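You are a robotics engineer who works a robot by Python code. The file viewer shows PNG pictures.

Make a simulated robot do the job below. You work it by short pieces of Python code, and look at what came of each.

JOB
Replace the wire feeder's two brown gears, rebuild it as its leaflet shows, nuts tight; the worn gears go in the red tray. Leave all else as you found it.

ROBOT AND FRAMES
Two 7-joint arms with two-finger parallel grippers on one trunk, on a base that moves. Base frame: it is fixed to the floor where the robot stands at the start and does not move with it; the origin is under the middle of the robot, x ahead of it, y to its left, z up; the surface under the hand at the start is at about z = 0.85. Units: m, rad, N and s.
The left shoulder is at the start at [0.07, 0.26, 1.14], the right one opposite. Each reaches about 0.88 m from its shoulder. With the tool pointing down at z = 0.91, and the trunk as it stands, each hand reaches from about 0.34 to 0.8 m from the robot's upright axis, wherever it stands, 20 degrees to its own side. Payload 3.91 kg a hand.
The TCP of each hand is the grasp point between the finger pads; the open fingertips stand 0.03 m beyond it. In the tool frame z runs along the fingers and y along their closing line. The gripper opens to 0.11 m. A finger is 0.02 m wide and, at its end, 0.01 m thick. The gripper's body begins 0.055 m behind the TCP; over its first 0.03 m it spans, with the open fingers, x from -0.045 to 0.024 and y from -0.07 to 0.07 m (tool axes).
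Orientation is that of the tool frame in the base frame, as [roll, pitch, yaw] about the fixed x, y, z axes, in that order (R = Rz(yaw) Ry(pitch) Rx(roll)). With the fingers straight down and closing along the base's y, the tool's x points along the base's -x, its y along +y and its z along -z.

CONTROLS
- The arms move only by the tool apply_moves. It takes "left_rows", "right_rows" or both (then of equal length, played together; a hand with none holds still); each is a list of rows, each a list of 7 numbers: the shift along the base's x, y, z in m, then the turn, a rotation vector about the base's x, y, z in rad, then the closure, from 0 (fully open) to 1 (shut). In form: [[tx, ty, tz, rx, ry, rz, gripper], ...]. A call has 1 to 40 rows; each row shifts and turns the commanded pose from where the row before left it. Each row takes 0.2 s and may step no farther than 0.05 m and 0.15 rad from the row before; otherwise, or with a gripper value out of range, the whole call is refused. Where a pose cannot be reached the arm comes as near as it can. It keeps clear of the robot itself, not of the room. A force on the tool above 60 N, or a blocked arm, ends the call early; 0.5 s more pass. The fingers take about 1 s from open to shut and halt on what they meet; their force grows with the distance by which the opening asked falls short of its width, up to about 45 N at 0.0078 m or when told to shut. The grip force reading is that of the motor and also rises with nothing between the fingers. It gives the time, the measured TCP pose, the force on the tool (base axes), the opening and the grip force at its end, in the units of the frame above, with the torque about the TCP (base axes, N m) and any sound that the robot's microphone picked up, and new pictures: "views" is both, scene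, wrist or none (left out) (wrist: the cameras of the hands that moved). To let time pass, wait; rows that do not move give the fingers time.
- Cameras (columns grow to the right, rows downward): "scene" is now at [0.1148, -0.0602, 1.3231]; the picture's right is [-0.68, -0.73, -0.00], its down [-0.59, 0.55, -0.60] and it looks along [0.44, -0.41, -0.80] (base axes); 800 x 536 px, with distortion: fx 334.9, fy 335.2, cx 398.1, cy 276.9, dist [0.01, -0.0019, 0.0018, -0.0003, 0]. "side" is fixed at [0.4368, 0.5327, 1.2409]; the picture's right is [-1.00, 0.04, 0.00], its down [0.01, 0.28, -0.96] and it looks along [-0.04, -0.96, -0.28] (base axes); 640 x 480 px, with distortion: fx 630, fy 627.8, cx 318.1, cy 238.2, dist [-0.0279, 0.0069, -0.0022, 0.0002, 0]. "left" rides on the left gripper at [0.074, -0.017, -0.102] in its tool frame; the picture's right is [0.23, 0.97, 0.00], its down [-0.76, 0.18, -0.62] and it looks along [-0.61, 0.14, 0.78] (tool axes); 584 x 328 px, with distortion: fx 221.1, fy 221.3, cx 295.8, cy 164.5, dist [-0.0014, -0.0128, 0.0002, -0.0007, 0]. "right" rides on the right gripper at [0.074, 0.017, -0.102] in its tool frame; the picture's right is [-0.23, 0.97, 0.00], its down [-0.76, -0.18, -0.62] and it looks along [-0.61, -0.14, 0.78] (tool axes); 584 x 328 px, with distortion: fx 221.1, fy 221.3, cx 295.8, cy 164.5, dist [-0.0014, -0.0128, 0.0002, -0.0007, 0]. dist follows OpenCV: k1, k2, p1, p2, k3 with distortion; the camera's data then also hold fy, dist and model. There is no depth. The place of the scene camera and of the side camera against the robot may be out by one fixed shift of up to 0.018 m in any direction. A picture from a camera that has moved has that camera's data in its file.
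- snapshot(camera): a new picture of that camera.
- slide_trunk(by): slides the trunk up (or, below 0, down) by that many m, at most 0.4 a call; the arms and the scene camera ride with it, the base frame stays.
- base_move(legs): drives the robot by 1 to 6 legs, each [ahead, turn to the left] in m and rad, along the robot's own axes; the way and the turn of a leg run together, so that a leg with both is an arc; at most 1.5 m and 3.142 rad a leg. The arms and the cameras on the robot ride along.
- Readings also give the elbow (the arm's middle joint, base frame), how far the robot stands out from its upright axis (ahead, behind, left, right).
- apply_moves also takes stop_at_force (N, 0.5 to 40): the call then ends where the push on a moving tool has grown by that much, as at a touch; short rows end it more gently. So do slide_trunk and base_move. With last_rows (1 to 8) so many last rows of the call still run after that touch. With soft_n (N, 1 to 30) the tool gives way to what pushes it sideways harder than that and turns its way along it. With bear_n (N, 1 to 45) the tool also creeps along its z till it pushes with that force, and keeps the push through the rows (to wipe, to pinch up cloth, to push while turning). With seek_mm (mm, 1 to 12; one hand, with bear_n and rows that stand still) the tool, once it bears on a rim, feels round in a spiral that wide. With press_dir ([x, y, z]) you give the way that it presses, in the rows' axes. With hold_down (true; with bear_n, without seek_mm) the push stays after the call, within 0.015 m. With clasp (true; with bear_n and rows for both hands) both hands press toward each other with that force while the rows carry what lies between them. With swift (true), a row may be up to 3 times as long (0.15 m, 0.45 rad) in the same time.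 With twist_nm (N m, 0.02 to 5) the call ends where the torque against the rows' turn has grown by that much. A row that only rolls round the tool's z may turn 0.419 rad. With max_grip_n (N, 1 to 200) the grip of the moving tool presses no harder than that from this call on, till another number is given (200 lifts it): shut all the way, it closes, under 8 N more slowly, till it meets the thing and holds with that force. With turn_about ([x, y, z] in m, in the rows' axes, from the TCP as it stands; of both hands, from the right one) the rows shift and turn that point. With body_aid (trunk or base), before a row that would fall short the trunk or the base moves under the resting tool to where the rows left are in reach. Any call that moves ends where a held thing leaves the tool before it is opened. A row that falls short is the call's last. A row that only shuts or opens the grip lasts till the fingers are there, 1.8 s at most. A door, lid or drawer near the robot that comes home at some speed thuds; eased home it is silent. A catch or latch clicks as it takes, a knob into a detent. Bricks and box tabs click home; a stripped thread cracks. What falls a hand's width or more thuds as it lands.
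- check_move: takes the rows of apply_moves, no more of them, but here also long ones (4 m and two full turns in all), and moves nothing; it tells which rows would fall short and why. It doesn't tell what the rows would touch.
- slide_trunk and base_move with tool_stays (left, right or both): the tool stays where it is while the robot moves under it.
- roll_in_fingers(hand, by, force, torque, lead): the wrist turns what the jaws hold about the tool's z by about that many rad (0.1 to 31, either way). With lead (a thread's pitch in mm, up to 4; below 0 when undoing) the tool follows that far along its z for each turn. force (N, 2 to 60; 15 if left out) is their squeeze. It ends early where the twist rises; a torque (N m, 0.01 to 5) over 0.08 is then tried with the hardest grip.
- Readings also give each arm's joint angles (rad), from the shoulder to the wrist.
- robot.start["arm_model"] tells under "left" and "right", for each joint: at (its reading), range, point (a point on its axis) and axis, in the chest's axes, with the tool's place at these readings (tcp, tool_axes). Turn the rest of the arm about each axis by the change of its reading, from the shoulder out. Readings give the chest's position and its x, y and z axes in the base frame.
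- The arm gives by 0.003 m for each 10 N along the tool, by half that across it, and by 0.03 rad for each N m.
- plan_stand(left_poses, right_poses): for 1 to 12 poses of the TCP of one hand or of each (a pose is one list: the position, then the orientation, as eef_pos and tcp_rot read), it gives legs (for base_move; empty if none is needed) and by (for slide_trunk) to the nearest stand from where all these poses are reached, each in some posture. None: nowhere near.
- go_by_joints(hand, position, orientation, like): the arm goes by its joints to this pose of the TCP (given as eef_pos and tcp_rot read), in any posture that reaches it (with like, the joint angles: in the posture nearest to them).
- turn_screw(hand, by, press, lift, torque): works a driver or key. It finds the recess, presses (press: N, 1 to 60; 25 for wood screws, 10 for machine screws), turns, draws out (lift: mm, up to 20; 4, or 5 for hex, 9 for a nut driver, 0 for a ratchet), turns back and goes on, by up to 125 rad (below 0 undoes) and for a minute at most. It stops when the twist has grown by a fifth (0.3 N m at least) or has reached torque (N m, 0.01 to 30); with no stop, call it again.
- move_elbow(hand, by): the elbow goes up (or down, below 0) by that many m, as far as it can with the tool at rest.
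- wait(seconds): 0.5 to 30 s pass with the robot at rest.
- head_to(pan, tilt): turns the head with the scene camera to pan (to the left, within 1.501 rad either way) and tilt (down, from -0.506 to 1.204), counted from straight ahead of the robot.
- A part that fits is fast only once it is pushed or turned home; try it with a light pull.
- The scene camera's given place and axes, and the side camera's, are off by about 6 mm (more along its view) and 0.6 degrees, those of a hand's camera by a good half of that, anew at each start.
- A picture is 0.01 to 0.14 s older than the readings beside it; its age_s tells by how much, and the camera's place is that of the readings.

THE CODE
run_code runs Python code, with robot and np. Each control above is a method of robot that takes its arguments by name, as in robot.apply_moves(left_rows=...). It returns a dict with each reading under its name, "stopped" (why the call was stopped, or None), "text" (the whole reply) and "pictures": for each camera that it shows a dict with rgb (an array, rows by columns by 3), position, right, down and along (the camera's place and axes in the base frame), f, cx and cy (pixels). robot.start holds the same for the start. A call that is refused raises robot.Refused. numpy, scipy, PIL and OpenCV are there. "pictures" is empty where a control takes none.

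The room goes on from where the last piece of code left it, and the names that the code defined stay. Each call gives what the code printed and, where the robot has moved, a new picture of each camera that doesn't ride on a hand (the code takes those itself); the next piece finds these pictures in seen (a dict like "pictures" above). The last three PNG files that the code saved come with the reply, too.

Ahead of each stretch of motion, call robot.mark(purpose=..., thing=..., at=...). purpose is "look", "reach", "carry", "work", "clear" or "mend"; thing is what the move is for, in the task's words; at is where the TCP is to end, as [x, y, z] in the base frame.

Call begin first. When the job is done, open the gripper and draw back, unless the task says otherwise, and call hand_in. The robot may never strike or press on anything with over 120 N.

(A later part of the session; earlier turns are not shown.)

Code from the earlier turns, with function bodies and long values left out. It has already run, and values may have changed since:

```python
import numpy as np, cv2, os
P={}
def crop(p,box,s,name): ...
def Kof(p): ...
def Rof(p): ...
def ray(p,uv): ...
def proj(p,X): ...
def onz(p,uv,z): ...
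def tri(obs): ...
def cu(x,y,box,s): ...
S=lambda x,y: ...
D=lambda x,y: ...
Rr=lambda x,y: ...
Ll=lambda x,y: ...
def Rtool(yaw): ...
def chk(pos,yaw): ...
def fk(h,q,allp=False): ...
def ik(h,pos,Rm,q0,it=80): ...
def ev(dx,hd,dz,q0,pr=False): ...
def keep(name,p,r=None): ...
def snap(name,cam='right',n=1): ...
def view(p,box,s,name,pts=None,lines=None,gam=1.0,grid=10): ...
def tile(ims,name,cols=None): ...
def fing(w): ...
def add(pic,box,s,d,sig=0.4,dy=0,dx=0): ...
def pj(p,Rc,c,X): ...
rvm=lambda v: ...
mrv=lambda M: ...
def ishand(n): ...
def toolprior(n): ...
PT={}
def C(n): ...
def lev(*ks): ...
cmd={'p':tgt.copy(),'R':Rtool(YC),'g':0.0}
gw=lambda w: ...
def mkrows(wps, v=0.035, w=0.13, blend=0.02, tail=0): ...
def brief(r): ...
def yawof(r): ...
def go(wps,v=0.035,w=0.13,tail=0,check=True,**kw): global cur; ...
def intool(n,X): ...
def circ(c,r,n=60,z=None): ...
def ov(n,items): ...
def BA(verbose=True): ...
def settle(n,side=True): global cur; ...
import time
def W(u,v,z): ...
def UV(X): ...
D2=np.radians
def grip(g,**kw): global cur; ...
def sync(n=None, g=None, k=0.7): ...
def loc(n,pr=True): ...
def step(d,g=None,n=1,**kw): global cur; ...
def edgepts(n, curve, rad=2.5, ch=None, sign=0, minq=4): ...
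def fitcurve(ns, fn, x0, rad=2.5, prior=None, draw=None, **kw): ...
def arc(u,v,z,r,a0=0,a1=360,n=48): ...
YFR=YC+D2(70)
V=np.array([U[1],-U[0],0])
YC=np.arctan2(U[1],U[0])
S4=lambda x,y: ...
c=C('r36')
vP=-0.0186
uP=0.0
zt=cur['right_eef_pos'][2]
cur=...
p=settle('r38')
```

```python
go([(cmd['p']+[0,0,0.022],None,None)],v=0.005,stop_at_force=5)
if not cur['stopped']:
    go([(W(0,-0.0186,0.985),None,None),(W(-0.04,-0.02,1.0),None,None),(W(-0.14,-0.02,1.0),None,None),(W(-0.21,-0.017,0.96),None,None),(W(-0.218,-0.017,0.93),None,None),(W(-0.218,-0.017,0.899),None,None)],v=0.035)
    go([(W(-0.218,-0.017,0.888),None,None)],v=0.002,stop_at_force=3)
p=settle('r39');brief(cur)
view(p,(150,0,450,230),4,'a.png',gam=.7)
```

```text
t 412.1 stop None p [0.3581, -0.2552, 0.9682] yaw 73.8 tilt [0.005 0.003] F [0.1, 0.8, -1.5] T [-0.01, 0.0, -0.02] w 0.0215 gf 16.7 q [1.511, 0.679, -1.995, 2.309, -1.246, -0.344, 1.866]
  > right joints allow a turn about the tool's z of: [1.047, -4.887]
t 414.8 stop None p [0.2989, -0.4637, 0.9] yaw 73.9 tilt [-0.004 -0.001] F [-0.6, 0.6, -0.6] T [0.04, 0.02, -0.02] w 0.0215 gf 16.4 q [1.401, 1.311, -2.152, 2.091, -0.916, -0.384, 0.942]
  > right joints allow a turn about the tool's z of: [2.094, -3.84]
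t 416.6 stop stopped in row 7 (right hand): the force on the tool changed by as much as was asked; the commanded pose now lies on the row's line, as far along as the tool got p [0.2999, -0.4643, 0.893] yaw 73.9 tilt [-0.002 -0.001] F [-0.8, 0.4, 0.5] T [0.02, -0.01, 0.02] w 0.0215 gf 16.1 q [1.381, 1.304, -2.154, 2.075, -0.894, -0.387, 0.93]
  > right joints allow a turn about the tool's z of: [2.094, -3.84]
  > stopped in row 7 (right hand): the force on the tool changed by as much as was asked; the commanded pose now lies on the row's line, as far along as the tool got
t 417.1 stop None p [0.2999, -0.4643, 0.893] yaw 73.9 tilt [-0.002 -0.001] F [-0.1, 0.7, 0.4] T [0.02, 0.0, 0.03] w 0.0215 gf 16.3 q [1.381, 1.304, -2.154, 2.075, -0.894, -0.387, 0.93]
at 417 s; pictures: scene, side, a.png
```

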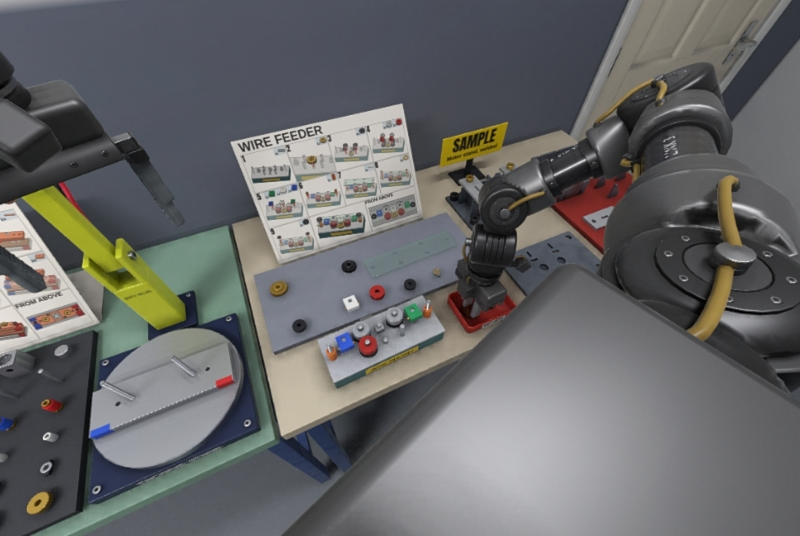

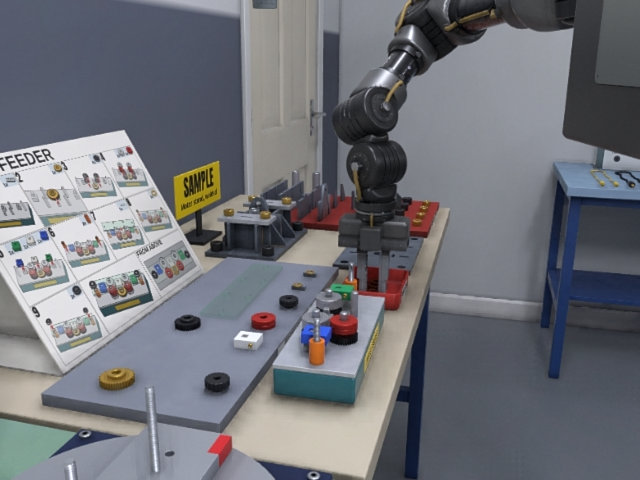

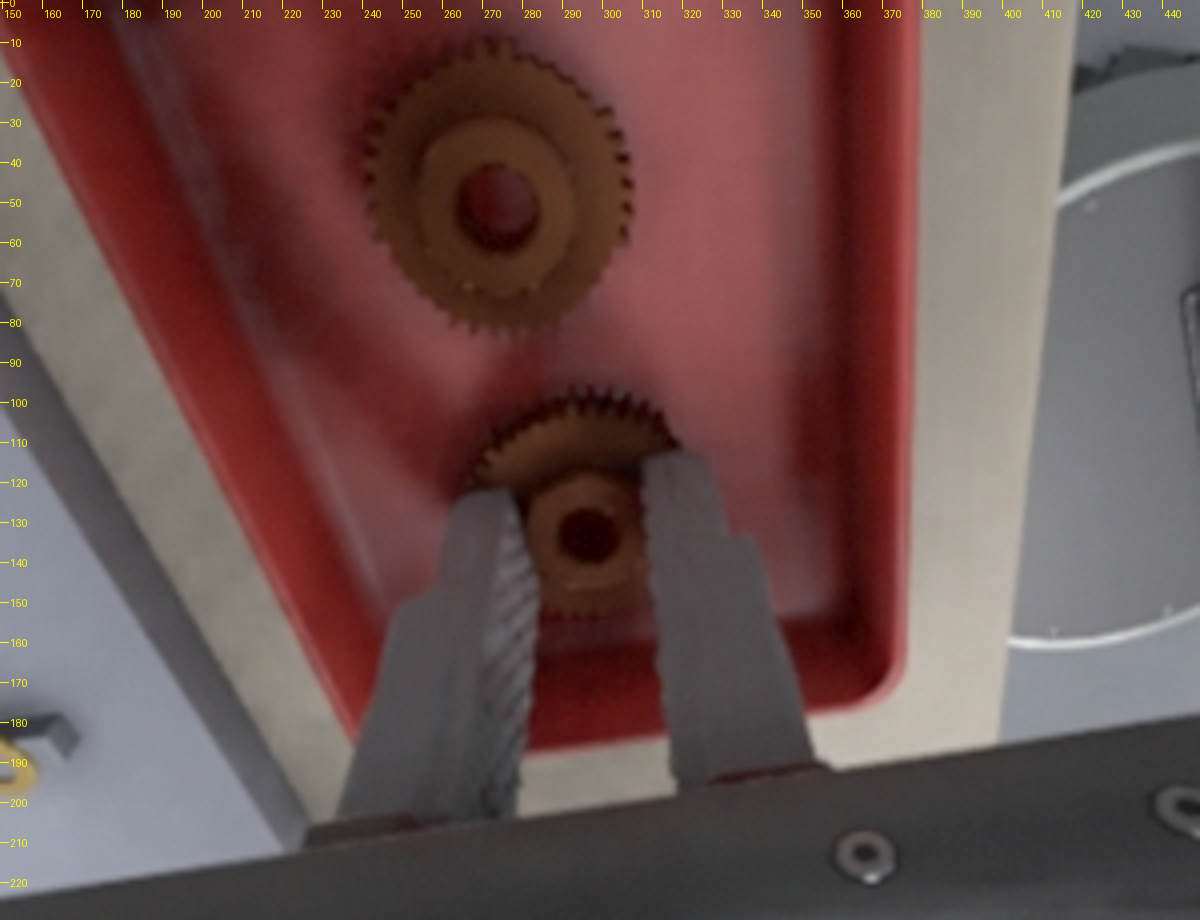

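```python
sync('r39',k=0)
robot.mark(purpose='clear',thing='worn brown pinion',at=W(-0.218,-0.017,0.93).tolist())
grip(gw(0.032))
b=PT['brass'];print(b,UV(b));ub,vb=UV(b)[:2]
robot.mark(purpose='reach',thing='new brass pinion',at=W(ub,vb,0.906).tolist())
go([(cmd['p']+[0,0,0.03],None,None),(W(-0.19,0.03,0.975),None,None),(W(-0.12,0.09,0.99),None,None),(W(ub-0.03,vb-0.015,0.96),None,None),(W(ub,vb,0.94),YC,None),(W(ub,vb,0.924),None,None)],v=0.04)
p=settle('r40');brief(cur)
view(p,(0,0,584,328),2.5,'a.png',pts=[proj(C('r40'),PT['brass'])],gam=.9)
view(p,(250,80,350,170),10,'b.png',pts=[proj(C('r40'),PT['brass'])],gam=.8)
view(P['side_r40'],(75,330,165,410),10,'c.png',gam=.8)
```

```text
t 417.9 stop None p [0.3, -0.4646, 0.8931] yaw 73.9 tilt [-0.002 -0.001] F [-0.3, -0.2, 1.0] T [0.03, 0.01, -0.04] w 0.0325 gf 0.0 q [1.382, 1.304, -2.154, 2.075, -0.894, -0.387, 0.93]
  > right joints allow a turn about the tool's z of: [2.094, -3.84]
[ 0.6436 -0.1664  0.8818] [0.1641 0.2316 0.8818]
t 421.4 stop None p [0.6418, -0.1671, 0.9236] yaw 73.9 tilt [-0.003  0.001] F [-0.9, -0.1, -0.8] T [0.01, 0.01, -0.02] w 0.0323 gf 0.1 q [1.436, 0.086, -2.018, 0.78, -1.147, 0.22, 1.052]
  > right joints allow a turn about the tool's z of: [2.443, -4.363]
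t 421.9 stop None p [0.6421, -0.1668, 0.9238] yaw 73.9 tilt [-0.002 -0.001] F [-0.2, -0.2, 0.0] T [0.02, 0.0, 0.01] w 0.0323 gf 0.0 q [1.436, 0.087, -2.018, 0.782, -1.145, 0.218, 1.054]
at 422 s; pictures: scene, side, a.png, b.png, c.png
```

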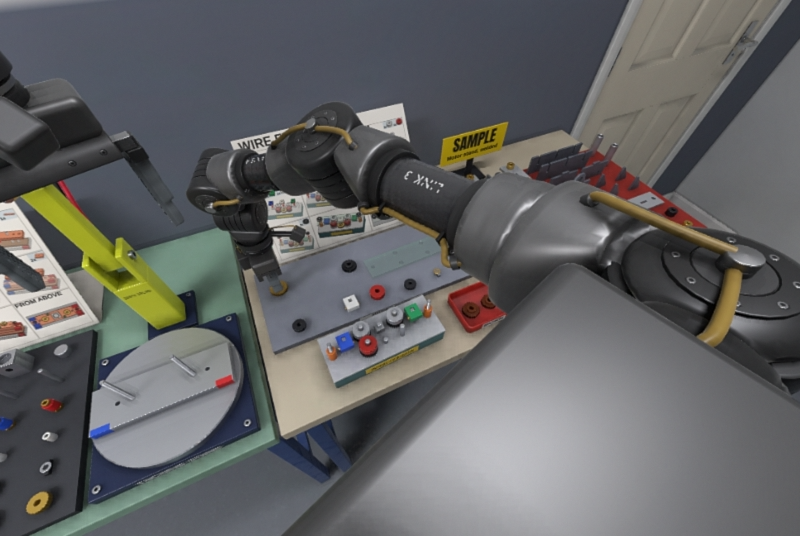

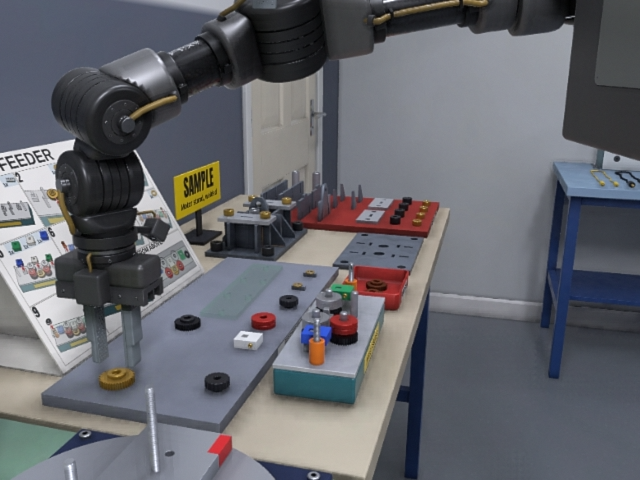

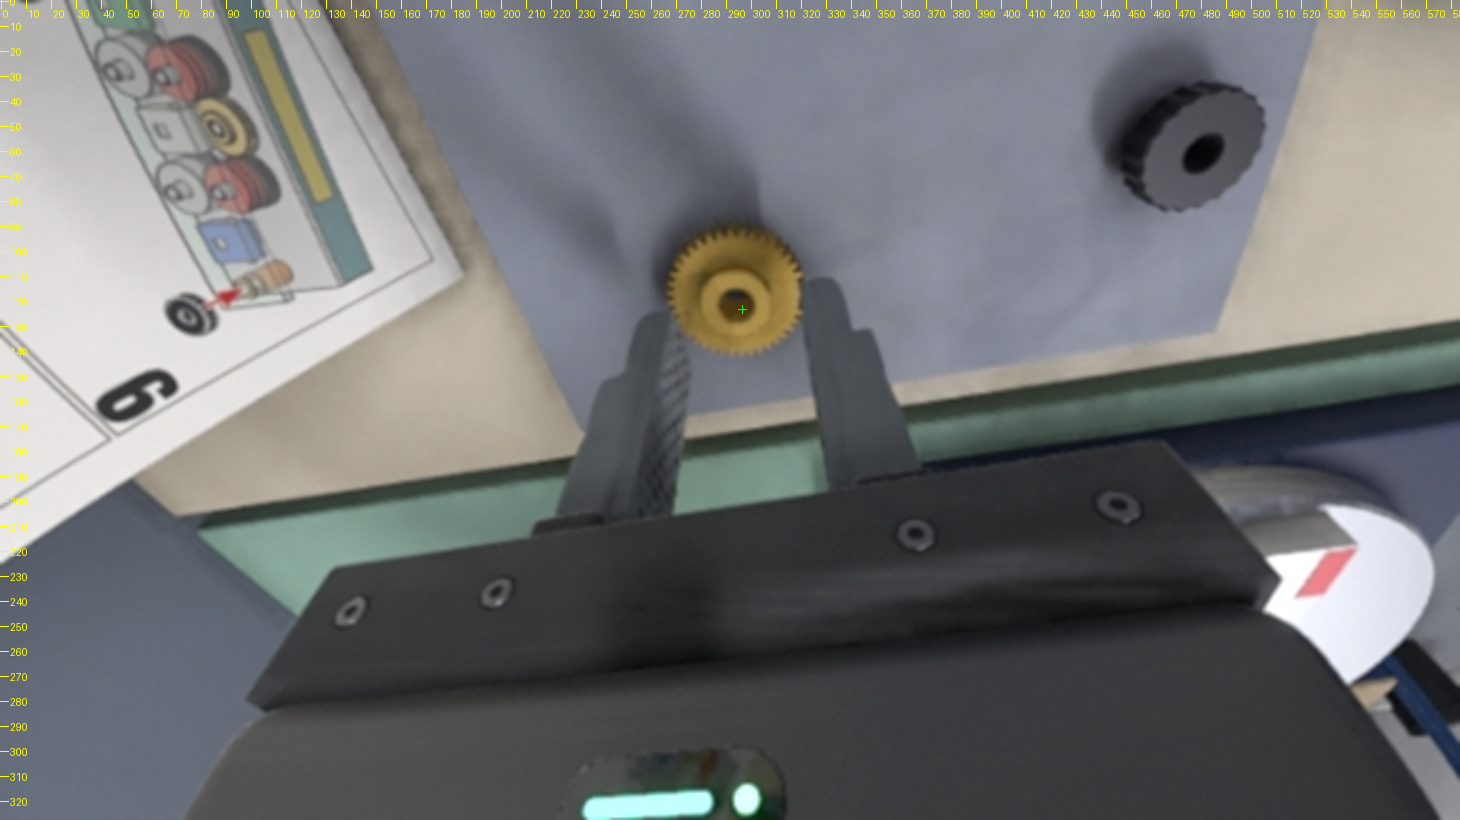

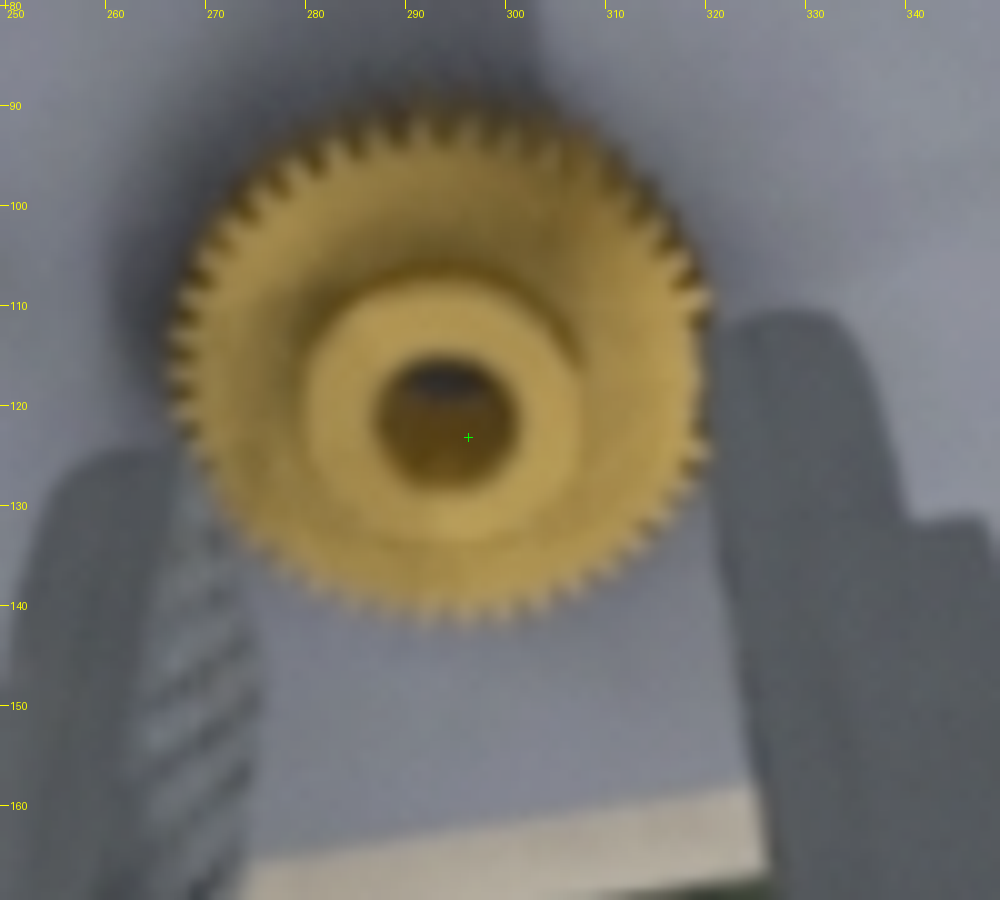

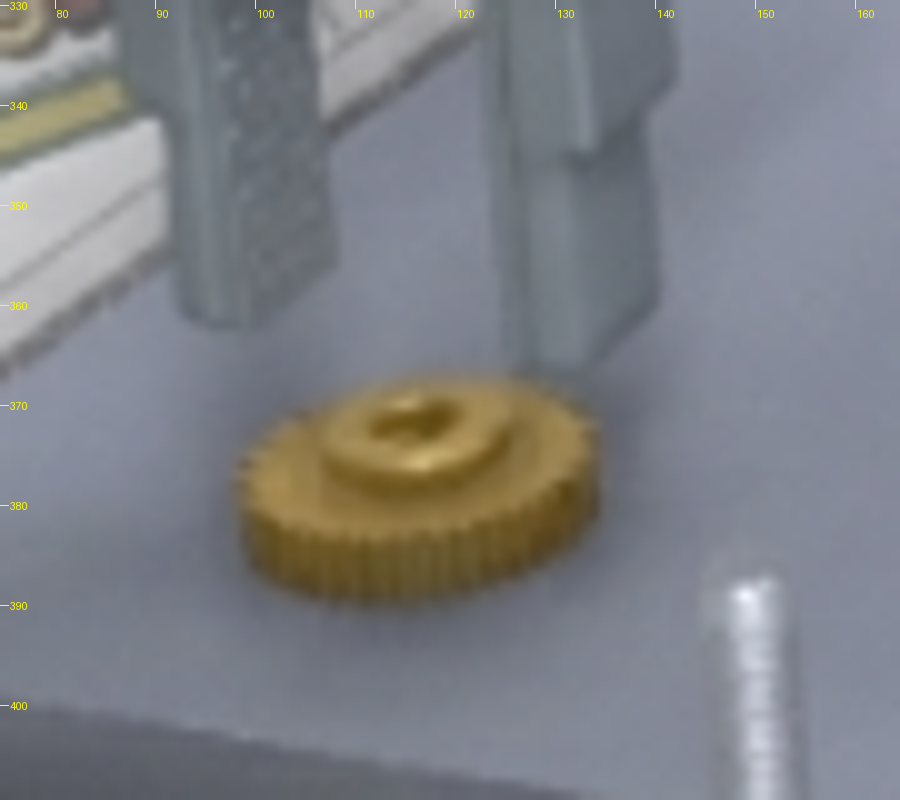

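```python
c=C('r40');g0=UV(onz(c,(294.1,121.8),0.8795));print(g0)
x=fitcurve(['r40'],lambda x,n:[arc(x[0],x[1],0.8795,x[2])],[g0[0],g0[1],0.0055],rad=1.5)
cmd['p']=c['tt'].copy()
go([(W(x[0],x[1],0.913),None,gw(0.027)),(W(x[0],x[1],0.910),None,None)],v=0.008)
go([(W(x[0],x[1],0.901),None,None)],v=0.0015,stop_at_force=3)
zt=cur['right_eef_pos'][2];cmd['p']=W(x[0],x[1],zt)
cur=robot.apply_moves(right_rows=[[0,0,0.0002,0,0,0,gw(0.023)],[0,0,0,0,0,0,1.0]],max_grip_n=22);cmd['g']=1.0;brief(cur)
p=settle('r41');brief(cur)
tile([view(P[n],(260,90,335,160),9,None,gam=.7) for n in ['r38','r41']],'a.png')
```

```text
[0.1638 0.2332 0.8795]
fit [0.1639 0.2332 0.0055] n 48 mad px 0.1
t 423.3 stop None p [0.6447, -0.1666, 0.9097] yaw 74.4 tilt [-0.006  0.001] F [0.3, -0.2, 0.2] T [-0.03, 0.04, 0.0] w 0.0275 gf 0.1 q [1.408, 0.058, -2.044, 0.707, -1.126, 0.248, 1.018]
  > right joints allow a turn about the tool's z of: [2.443, -4.363]
t 425.2 stop stopped in row 7 (right hand): the force on the tool changed by as much as was asked; the commanded pose now lies on the row's line, as far along as the tool got p [0.6454, -0.1675, 0.9047] yaw 74.4 tilt [-0.004  0.   ] F [0.5, -0.4, 0.4] T [0.02, 0.06, -0.01] w 0.0275 gf 0.0 q [1.398, 0.049, -2.051, 0.682, -1.119, 0.255, 1.007]
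  > right joints allow a turn about the tool's z of: [2.443, -4.363]
  > stopped in row 7 (right hand): the force on the tool changed by as much as was asked; the commanded pose now lies on the row's line, as far along as the tool got
t 426.4 stop None p [0.6449, -0.1671, 0.9049] yaw 74.3 tilt [-0.002 -0.002] F [-1.0, -0.4, 1.0] T [0.0, 0.02, -0.02] w 0.0215 gf 22.1 q [1.398, 0.051, -2.047, 0.689, -1.119, 0.248, 1.011]
  > right joints allow a turn about the tool's z of: [2.443, -4.363]
t 426.9 stop None p [0.6449, -0.1671, 0.9049] yaw 74.3 tilt [-0.003 -0.002] F [-0.9, 0.9, 0.6] T [-0.02, -0.02, 0.01] w 0.0215 gf 21.8 q [1.398, 0.051, -2.049, 0.688, -1.119, 0.25, 1.011]
at 427 s; pictures: scene, side, a.png
```

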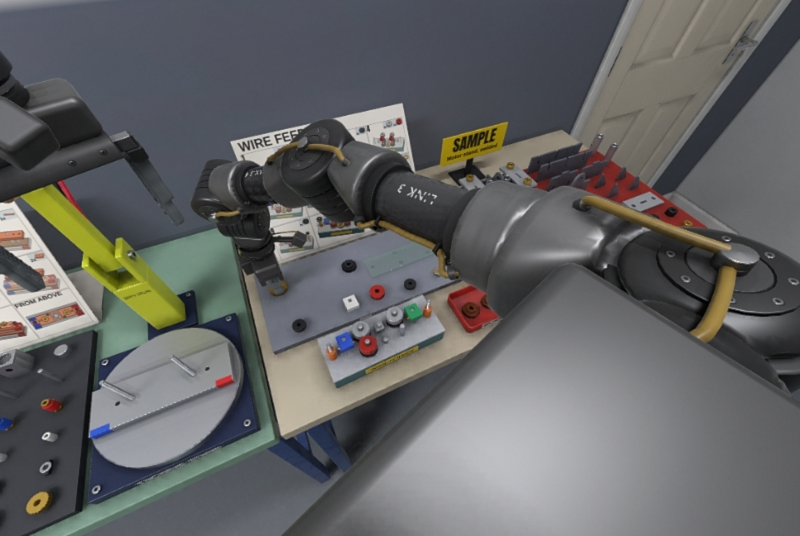

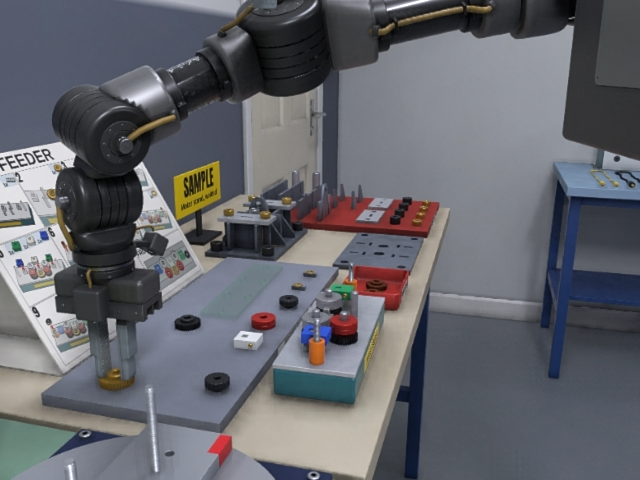

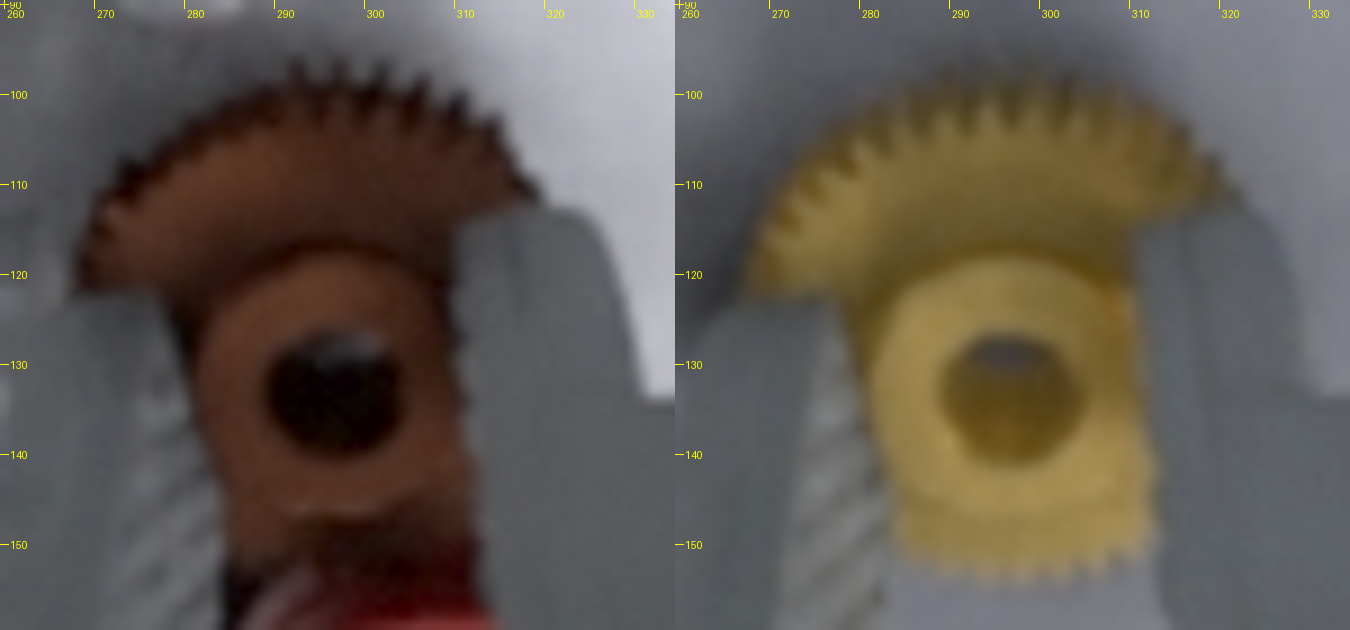

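```python
def inhand(n,zt,r0,x0=(0,0),a0=0,a1=360,rad=1.8,**kw):
    c=C(n);t=np.radians(np.linspace(a0,a1,48))
    return fitcurve([n],lambda x,_:[np.c_[x[0]+x[2]*np.cos(t),x[1]+x[2]*np.sin(t),np.full(48,zt)]@c['Rt'].T+c['tt']],[x0[0],x0[1],r0],rad=rad,**kw)
h38=inhand('r38',0.0262,0.0053);h41=inhand('r41',0.0262,0.0053);h37=inhand('r37',0.0262,0.0045)
sync('r41',k=0.5)
robot.mark(purpose='carry',thing='new brass pinion onto its shaft',at=W(uP,vP,0.934).tolist())
go([(cmd['p']+[0,0,0.025],None,None),(W(0.12,0.17,0.975),None,None),(W(0.015,0.005,0.992),None,None),(W(uP,vP,0.98),YC,None),(W(uP,vP,0.966),None,None)],v=0.035)
p=settle('r42');brief(cur)
view(p,(190,30,370,200),7,'a.png',pts=[proj(C('r42'),PT[k]) for k in PT],gam=.7)
```

```text
fit [-0.0002  0.0003  0.0055] n 45 mad px 0.2
fit [-0.0006  0.0001  0.0056] n 48 mad px 0.2
fit [0.0001 0.     0.0041] n 48 mad px 0.09
t 429.7 stop None p [0.3567, -0.2581, 0.9653] yaw 73.8 tilt [0.004 0.001] F [0.4, 0.7, -1.0] T [0.01, 0.02, 0.01] w 0.0215 gf 21.4 q [1.536, 0.668, -2.047, 2.307, -1.206, -0.351, 1.862]
  > right joints allow a turn about the tool's z of: [1.047, -4.887]
t 430.2 stop None p [0.3568, -0.2582, 0.9655] yaw 73.9 tilt [0.002 0.001] F [-0.8, -0.2, -0.3] T [0.0, 0.05, 0.0] w 0.0215 gf 21.9 q [1.538, 0.668, -2.047, 2.307, -1.206, -0.351, 1.862]
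at 430 s; pictures: scene, side, a.png
```

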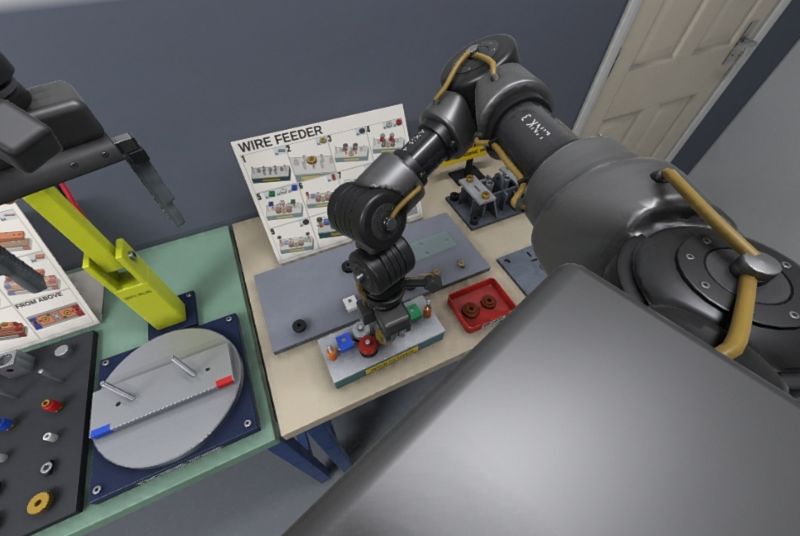

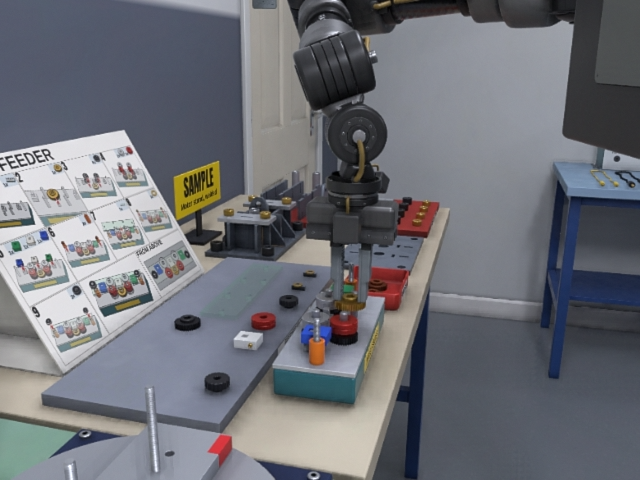

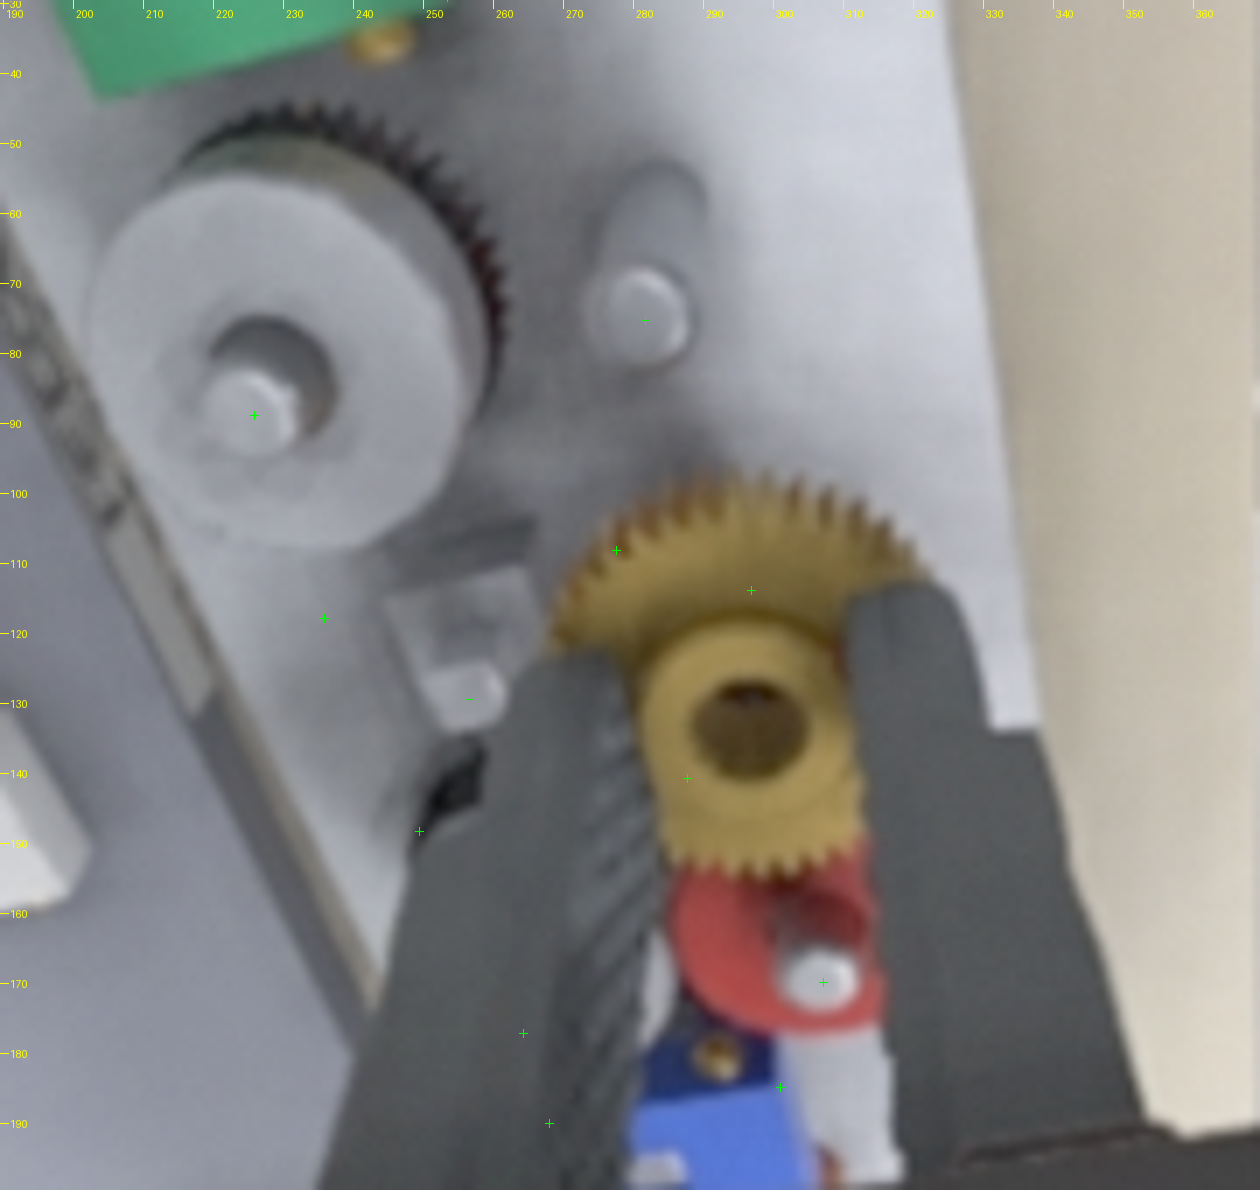

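```python
add('r42',(190,30),7,dict(FR=(642,316),BR=(251,412),FL=(821,981),post=(464,697),gBL=(99,101)),sig=0.4)
add('r38',(200,40),7,dict(FR=(561,312),BR=(122,416),FL=(762,1022),post=(374,718)),sig=0.4)
t0=time.time();BA(['studR','studL','FR','BR','FL','BL','pin','post','gBL']);print(time.time()-t0)
O=(PT['studR']+PT['studL'])/2;U=PT['studL']-PT['studR'];U[2]=0;U/=np.linalg.norm(U);V=np.array([U[1],-U[0],0]);YC=np.arctan2(U[1],U[0])
h=inhand('r42',0.0262,0.0053);c=C('r42')
print(UV(c['tt']),UV(c['tt']+c['Rt']@[h[0],h[1],0.035]),UV(PT['pin']),UV(C('r37')['tt']),UV(C('r38')['tt']),UV(cmd['p']))
```

```text
cost 101.6 n 415 E [ 0.1269  0.4389 -0.7883  0.6345  6.1455  4.1315] sd [0.2558 0.2076 0.5133 1.3362 1.2869 1.0695] fz [-0.3557 -0.3588  0.7621]
right0 [ 0.4 -0.2  0.6  0.2 -0.3 -0.4] rms 0.18 []
right1 [-0.2  0.3  0.2  0.5  0.2 -0.6] rms 0.27 []
r2 [ 0.5 -0.5 -0.  -0.3 -0.2 -0.1] rms 0.15 []
scene0 [-1.6 -4.2  3.8 -4.5  0.5  4.8] rms 0.23 []
side0 [ -2.7 -15.5  -0.   -3.   -6.7   6.6] rms 0.38 [('wFL', [-1.4, 0.5])]
r3c [-0.3  0.4  0.  -0.1 -0.2  0.3] rms 0.23 []
r4 [-0.3  0.1  0.1  0.4  0.3  0. ] rms 0.31 []
r5 [ 0.   0.1 -0.2  0.1  0.  -0. ] rms 0.41 []
r8 [-0.2 -0.6 -0.1 -0.1 -0.2 -0.3] rms 0.32 []
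r12 [-0.3 -0.4  0.2 -0.   0.2  0.3] rms 0.25 []
r17 [ 0.9 -0.1 -0.2 -0.  -0.   0.1] rms 0.12 []
r20 [-0.4 -0.   0.1  0.   0.1 -0.1] rms 0.16 []
r21 [-0.3  0.1  0.5 -0.   0.   0. ] rms 0.14 []
r24 [-0.1 -0.2  0.1 -0.1  0.1 -0.1] rms 0.31 []
r25 [ 0.6  0.4  0.  -0.  -0.  -0.2] rms 0.35 []
r26 [ 0.2 -0.1  0.6 -0.1 -0.   0.9] rms 0.41 [('gFR', [1.1, 0.6])]
r27 [ 0.2 -0.4 -0.1 -0.1 -0.1 -0. ] rms 0.34 []
r28 [ 0.1 -0.  -0.5  0.   0.   0.4] rms 0.22 []
r29 [-0.1 -0.1  0.1  0.1  0.  -0. ] rms 0.28 []
r30 [ 0.2  0.6 -0.7  0.   0.  -0.1] rms 0.24 []
r32 [ 0.7  0.1  0.1  0.2 -0.1  0.2] rms 0.25 []
r33 [ 0.2 -0.2  0.1 -0.1  0.1 -0.2] rms 0.25 []
r36 [-0.   0.  -0.2  0.1  0.  -0.1] rms 0.16 []
r37 [-1.   0.  -0.1  0.1  0.  -0.2] rms 0.12 []
r42 [-0.1  0.3  0.  -0.   0.1 -0.1] rms 0.17 []
r38 [-0.3  0.2 -0.1 -0.1  0.  -0.1] rms 0.27 []
studR [ 0.3463 -0.3645  0.9499] [0.2 0.2 0.5]
studL [ 0.4055 -0.1569  0.95  ] [0.3 0.3 0.5]
FR [ 0.348  -0.2921  0.9317] [0.2 0.2 0.5]
BR [ 0.3827 -0.3021  0.9317] [0.2 0.1 0.5]
FL [ 0.3689 -0.219   0.9316] [0.2 0.2 0.5]
BL [ 0.4037 -0.2292  0.9317] [0.2 0.2 0.5]
pin [ 0.3582 -0.2555  0.9072] [0.2 0.2 0.6]
post [ 0.3883 -0.2647  0.9198] [0.2 0.2 0.6]
gBL [ 0.3812 -0.3278  0.921 ] [0.2 0.2 0.7]
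11.561248302459717
fit [-0.0005  0.      0.0057] n 48 mad px 0.1
[-0.0011 -0.019   0.9657] [-0.0005 -0.0189  0.9307] [ 0.0002 -0.0185  0.9072] [ 0.0002 -0.0186  0.9336] [-0.0001 -0.0181  0.9461] [ 0.0001 -0.0187  0.966 ]
at 430 s; pictures: none, as the robot has not moved
```

```python
cmd['p']=c['tt'].copy();uP,vP=UV(PT['pin'])[:2];uFR,vFR=UV(PT['FR'])[:2]
d=W(uP,vP,0)-(c['tt']+c['Rt']@[h[0],h[1],0.035]);d[2]=0;t=c['tt']+d
go([((t[0],t[1],0.9635),None,None),((t[0],t[1],0.929),None,None)],v=0.003,stop_at_force=4)
p=settle('r43');brief(cur)
tile([view(P[n],(230,60,340,200),6,None,gam=.7) for n in ['r37','r43']],'a.png')
tile([view(P[n],(305,290,375,350),9,None,gam=.7) for n in ['side_r37','side_r43']],'b.png')
```

```text
t 433.5 stop stopped in row 14 (right hand): the force on the tool changed by as much as was asked; the commanded pose now lies on the row's line, as far along as the tool got p [0.358, -0.2558, 0.9333] yaw 73.9 tilt [0.002 0.001] F [-0.3, 0.1, 0.8] T [-0.02, 0.0, 0.0] w 0.0215 gf 21.5 q [1.454, 0.661, -2.054, 2.231, -1.169, -0.41, 1.791]
  > right joints allow a turn about the tool's z of: [1.222, -4.712]
  > stopped in row 14 (right hand): the force on the tool changed by as much as was asked; the commanded pose now lies on the row's line, as far along as the tool got
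t 434.0 stop None p [0.358, -0.2558, 0.9332] yaw 73.9 tilt [0.002 0.001] F [-0.7, 0.8, 0.4] T [-0.03, 0.0, 0.02] w 0.0215 gf 21.8 q [1.454, 0.661, -2.054, 2.231, -1.169, -0.412, 1.791]
at 434 s; pictures: scene, side, a.png, b.png
```

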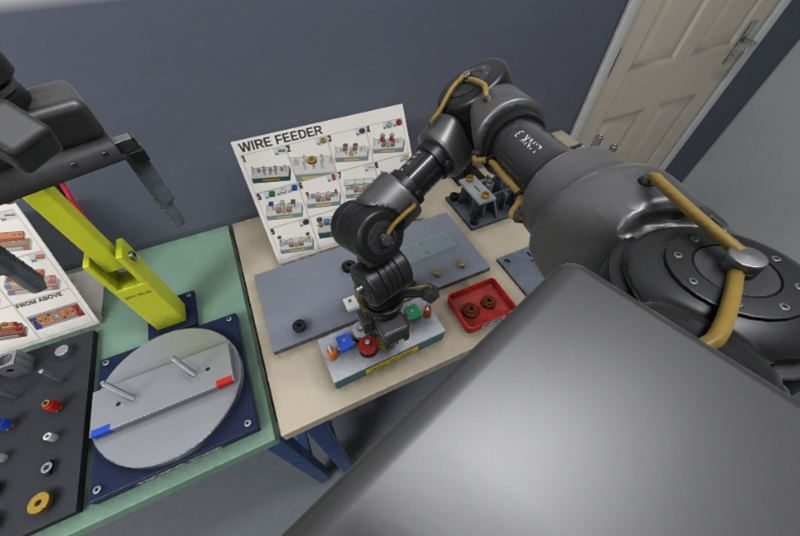

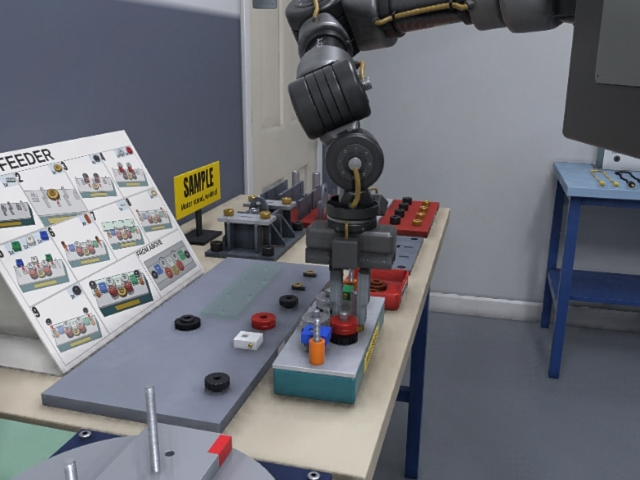

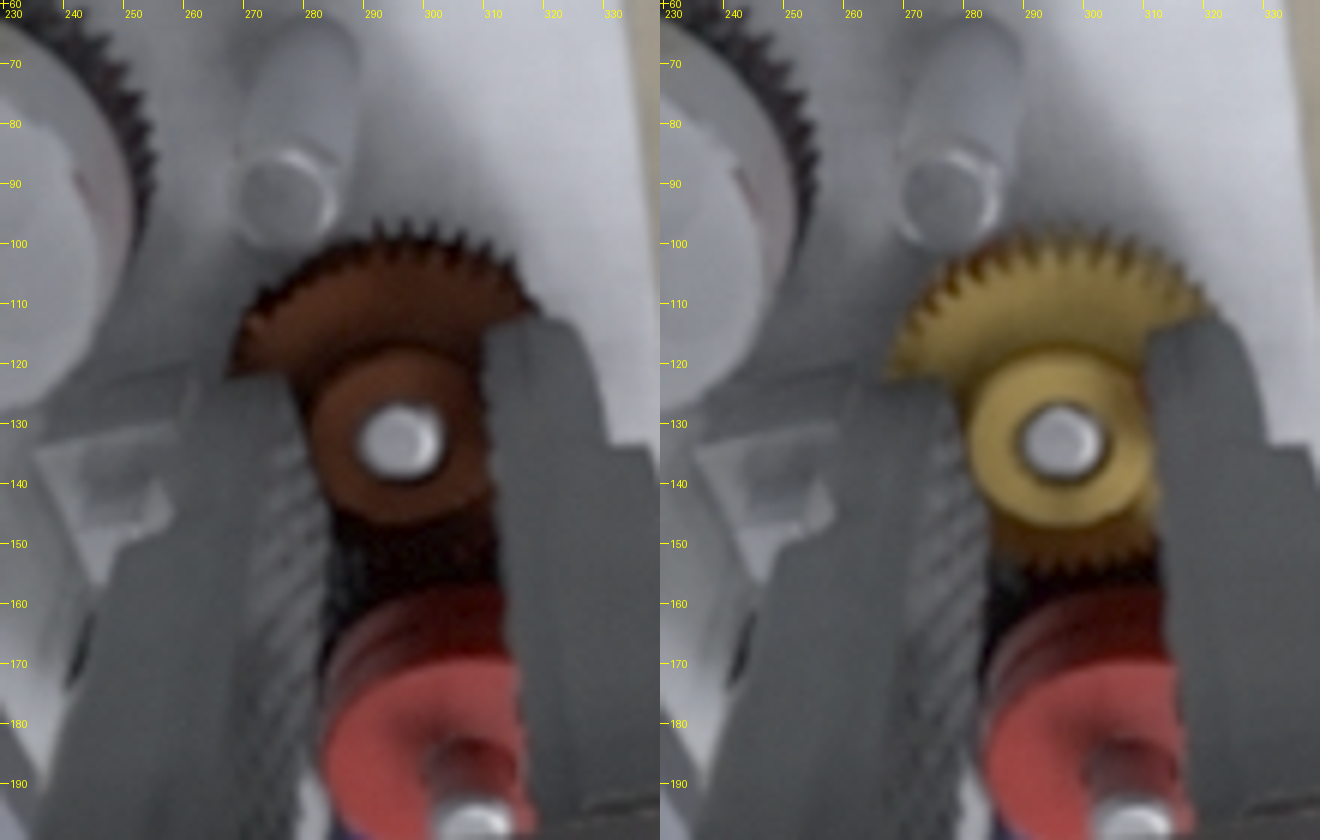

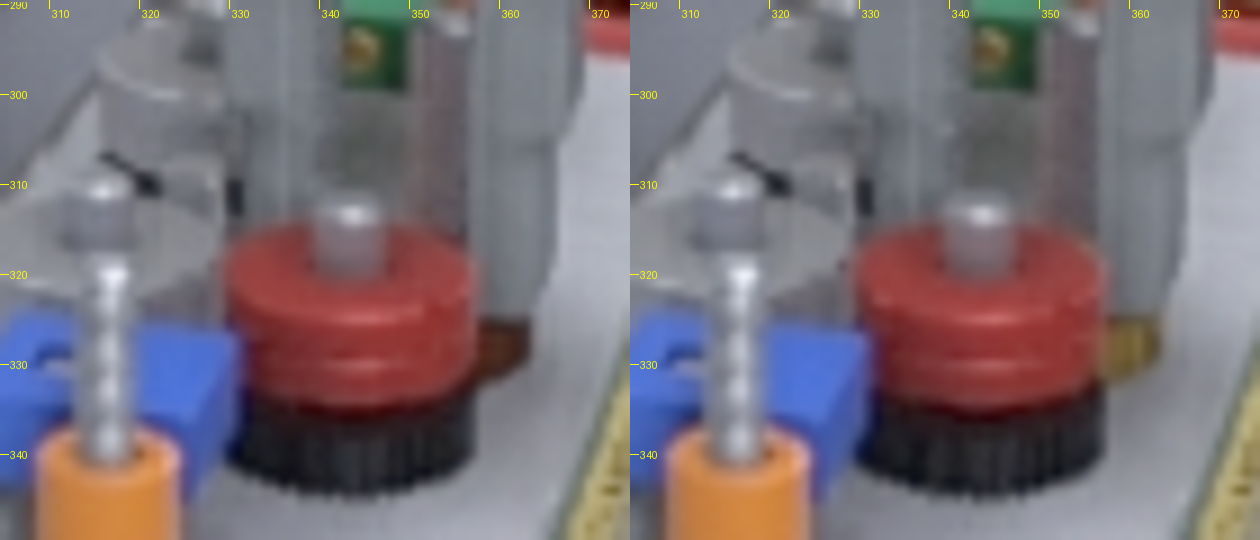

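```python
cmd['p']=np.array([t[0],t[1],0.9335])
robot.mark(purpose='clear',thing='new brass pinion',at=W(uP,vP,0.97).tolist())
d=-0.0005*V
cur=robot.apply_moves(right_rows=[[0,0,0,0,0,0,gw(0.0252)]]);cmd['g']=gw(0.0252);brief(cur)
uk,vk=UV(PT['black'])[:2]
robot.mark(purpose='reach',thing='new black gear',at=W(uk,vk,0.905).tolist())
go([(cmd['p']+d+[0,0,0.004],None,None),(cmd['p']+d+[0,0,0.04],None,None)],v=0.02)
go([(W(0,0.03,0.99),YC+D2(12),gw(0.028)),(W(uk,vk-0.03,0.96),YC+D2(60),None),(W(uk,vk,0.94),YFR,None),(W(uk,vk,0.92),None,None)],v=0.035)
p=settle('r44');brief(cur)
view(p,(250,80,350,170),10,'b.png',pts=[proj(C('r44'),PT['black'])],gam=.5)
view(P['side_r44'],(295,255,385,375),9,'c.png',gam=.7)
```

```text
t 435.2 stop None p [0.3586, -0.254, 0.9336] yaw 73.9 tilt [ 0.002 -0.003] F [0.1, 0.1, -0.2] T [0.02, 0.0, -0.02] w 0.0247 gf 0.1 q [1.454, 0.656, -2.054, 2.231, -1.173, -0.407, 1.794]
  > right joints allow a turn about the tool's z of: [1.222, -4.712]
t 436.5 stop None p [0.3565, -0.2547, 0.975] yaw 73.9 tilt [ 0.002 -0.003] F [-0.2, -0.3, -0.1] T [0.01, 0.01, -0.01] w 0.0247 gf 0.0 q [1.548, 0.667, -2.025, 2.327, -1.234, -0.33, 1.888]
  > right joints allow a turn about the tool's z of: [1.047, -4.887]
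t 439.4 stop None p [0.5847, -0.3303, 0.9207] yaw 143.8 tilt [0.004 0.   ] F [-0.7, 0.2, 0.4] T [-0.03, -0.02, 0.01] w 0.0286 gf 0.1 q [1.527, 0.534, -2.14, 1.283, -0.986, 0.12, -0.143]
  > right joints allow a turn about the tool's z of: [3.316, -2.967]
t 439.9 stop None p [0.5849, -0.3301, 0.9208] yaw 143.7 tilt [0.004 0.   ] F [0.0, -0.1, -0.4] T [-0.03, 0.01, -0.03] w 0.0286 gf 0.1 q [1.527, 0.534, -2.138, 1.285, -0.986, 0.119, -0.143]
at 440 s; pictures: scene, side, b.png, c.png
```

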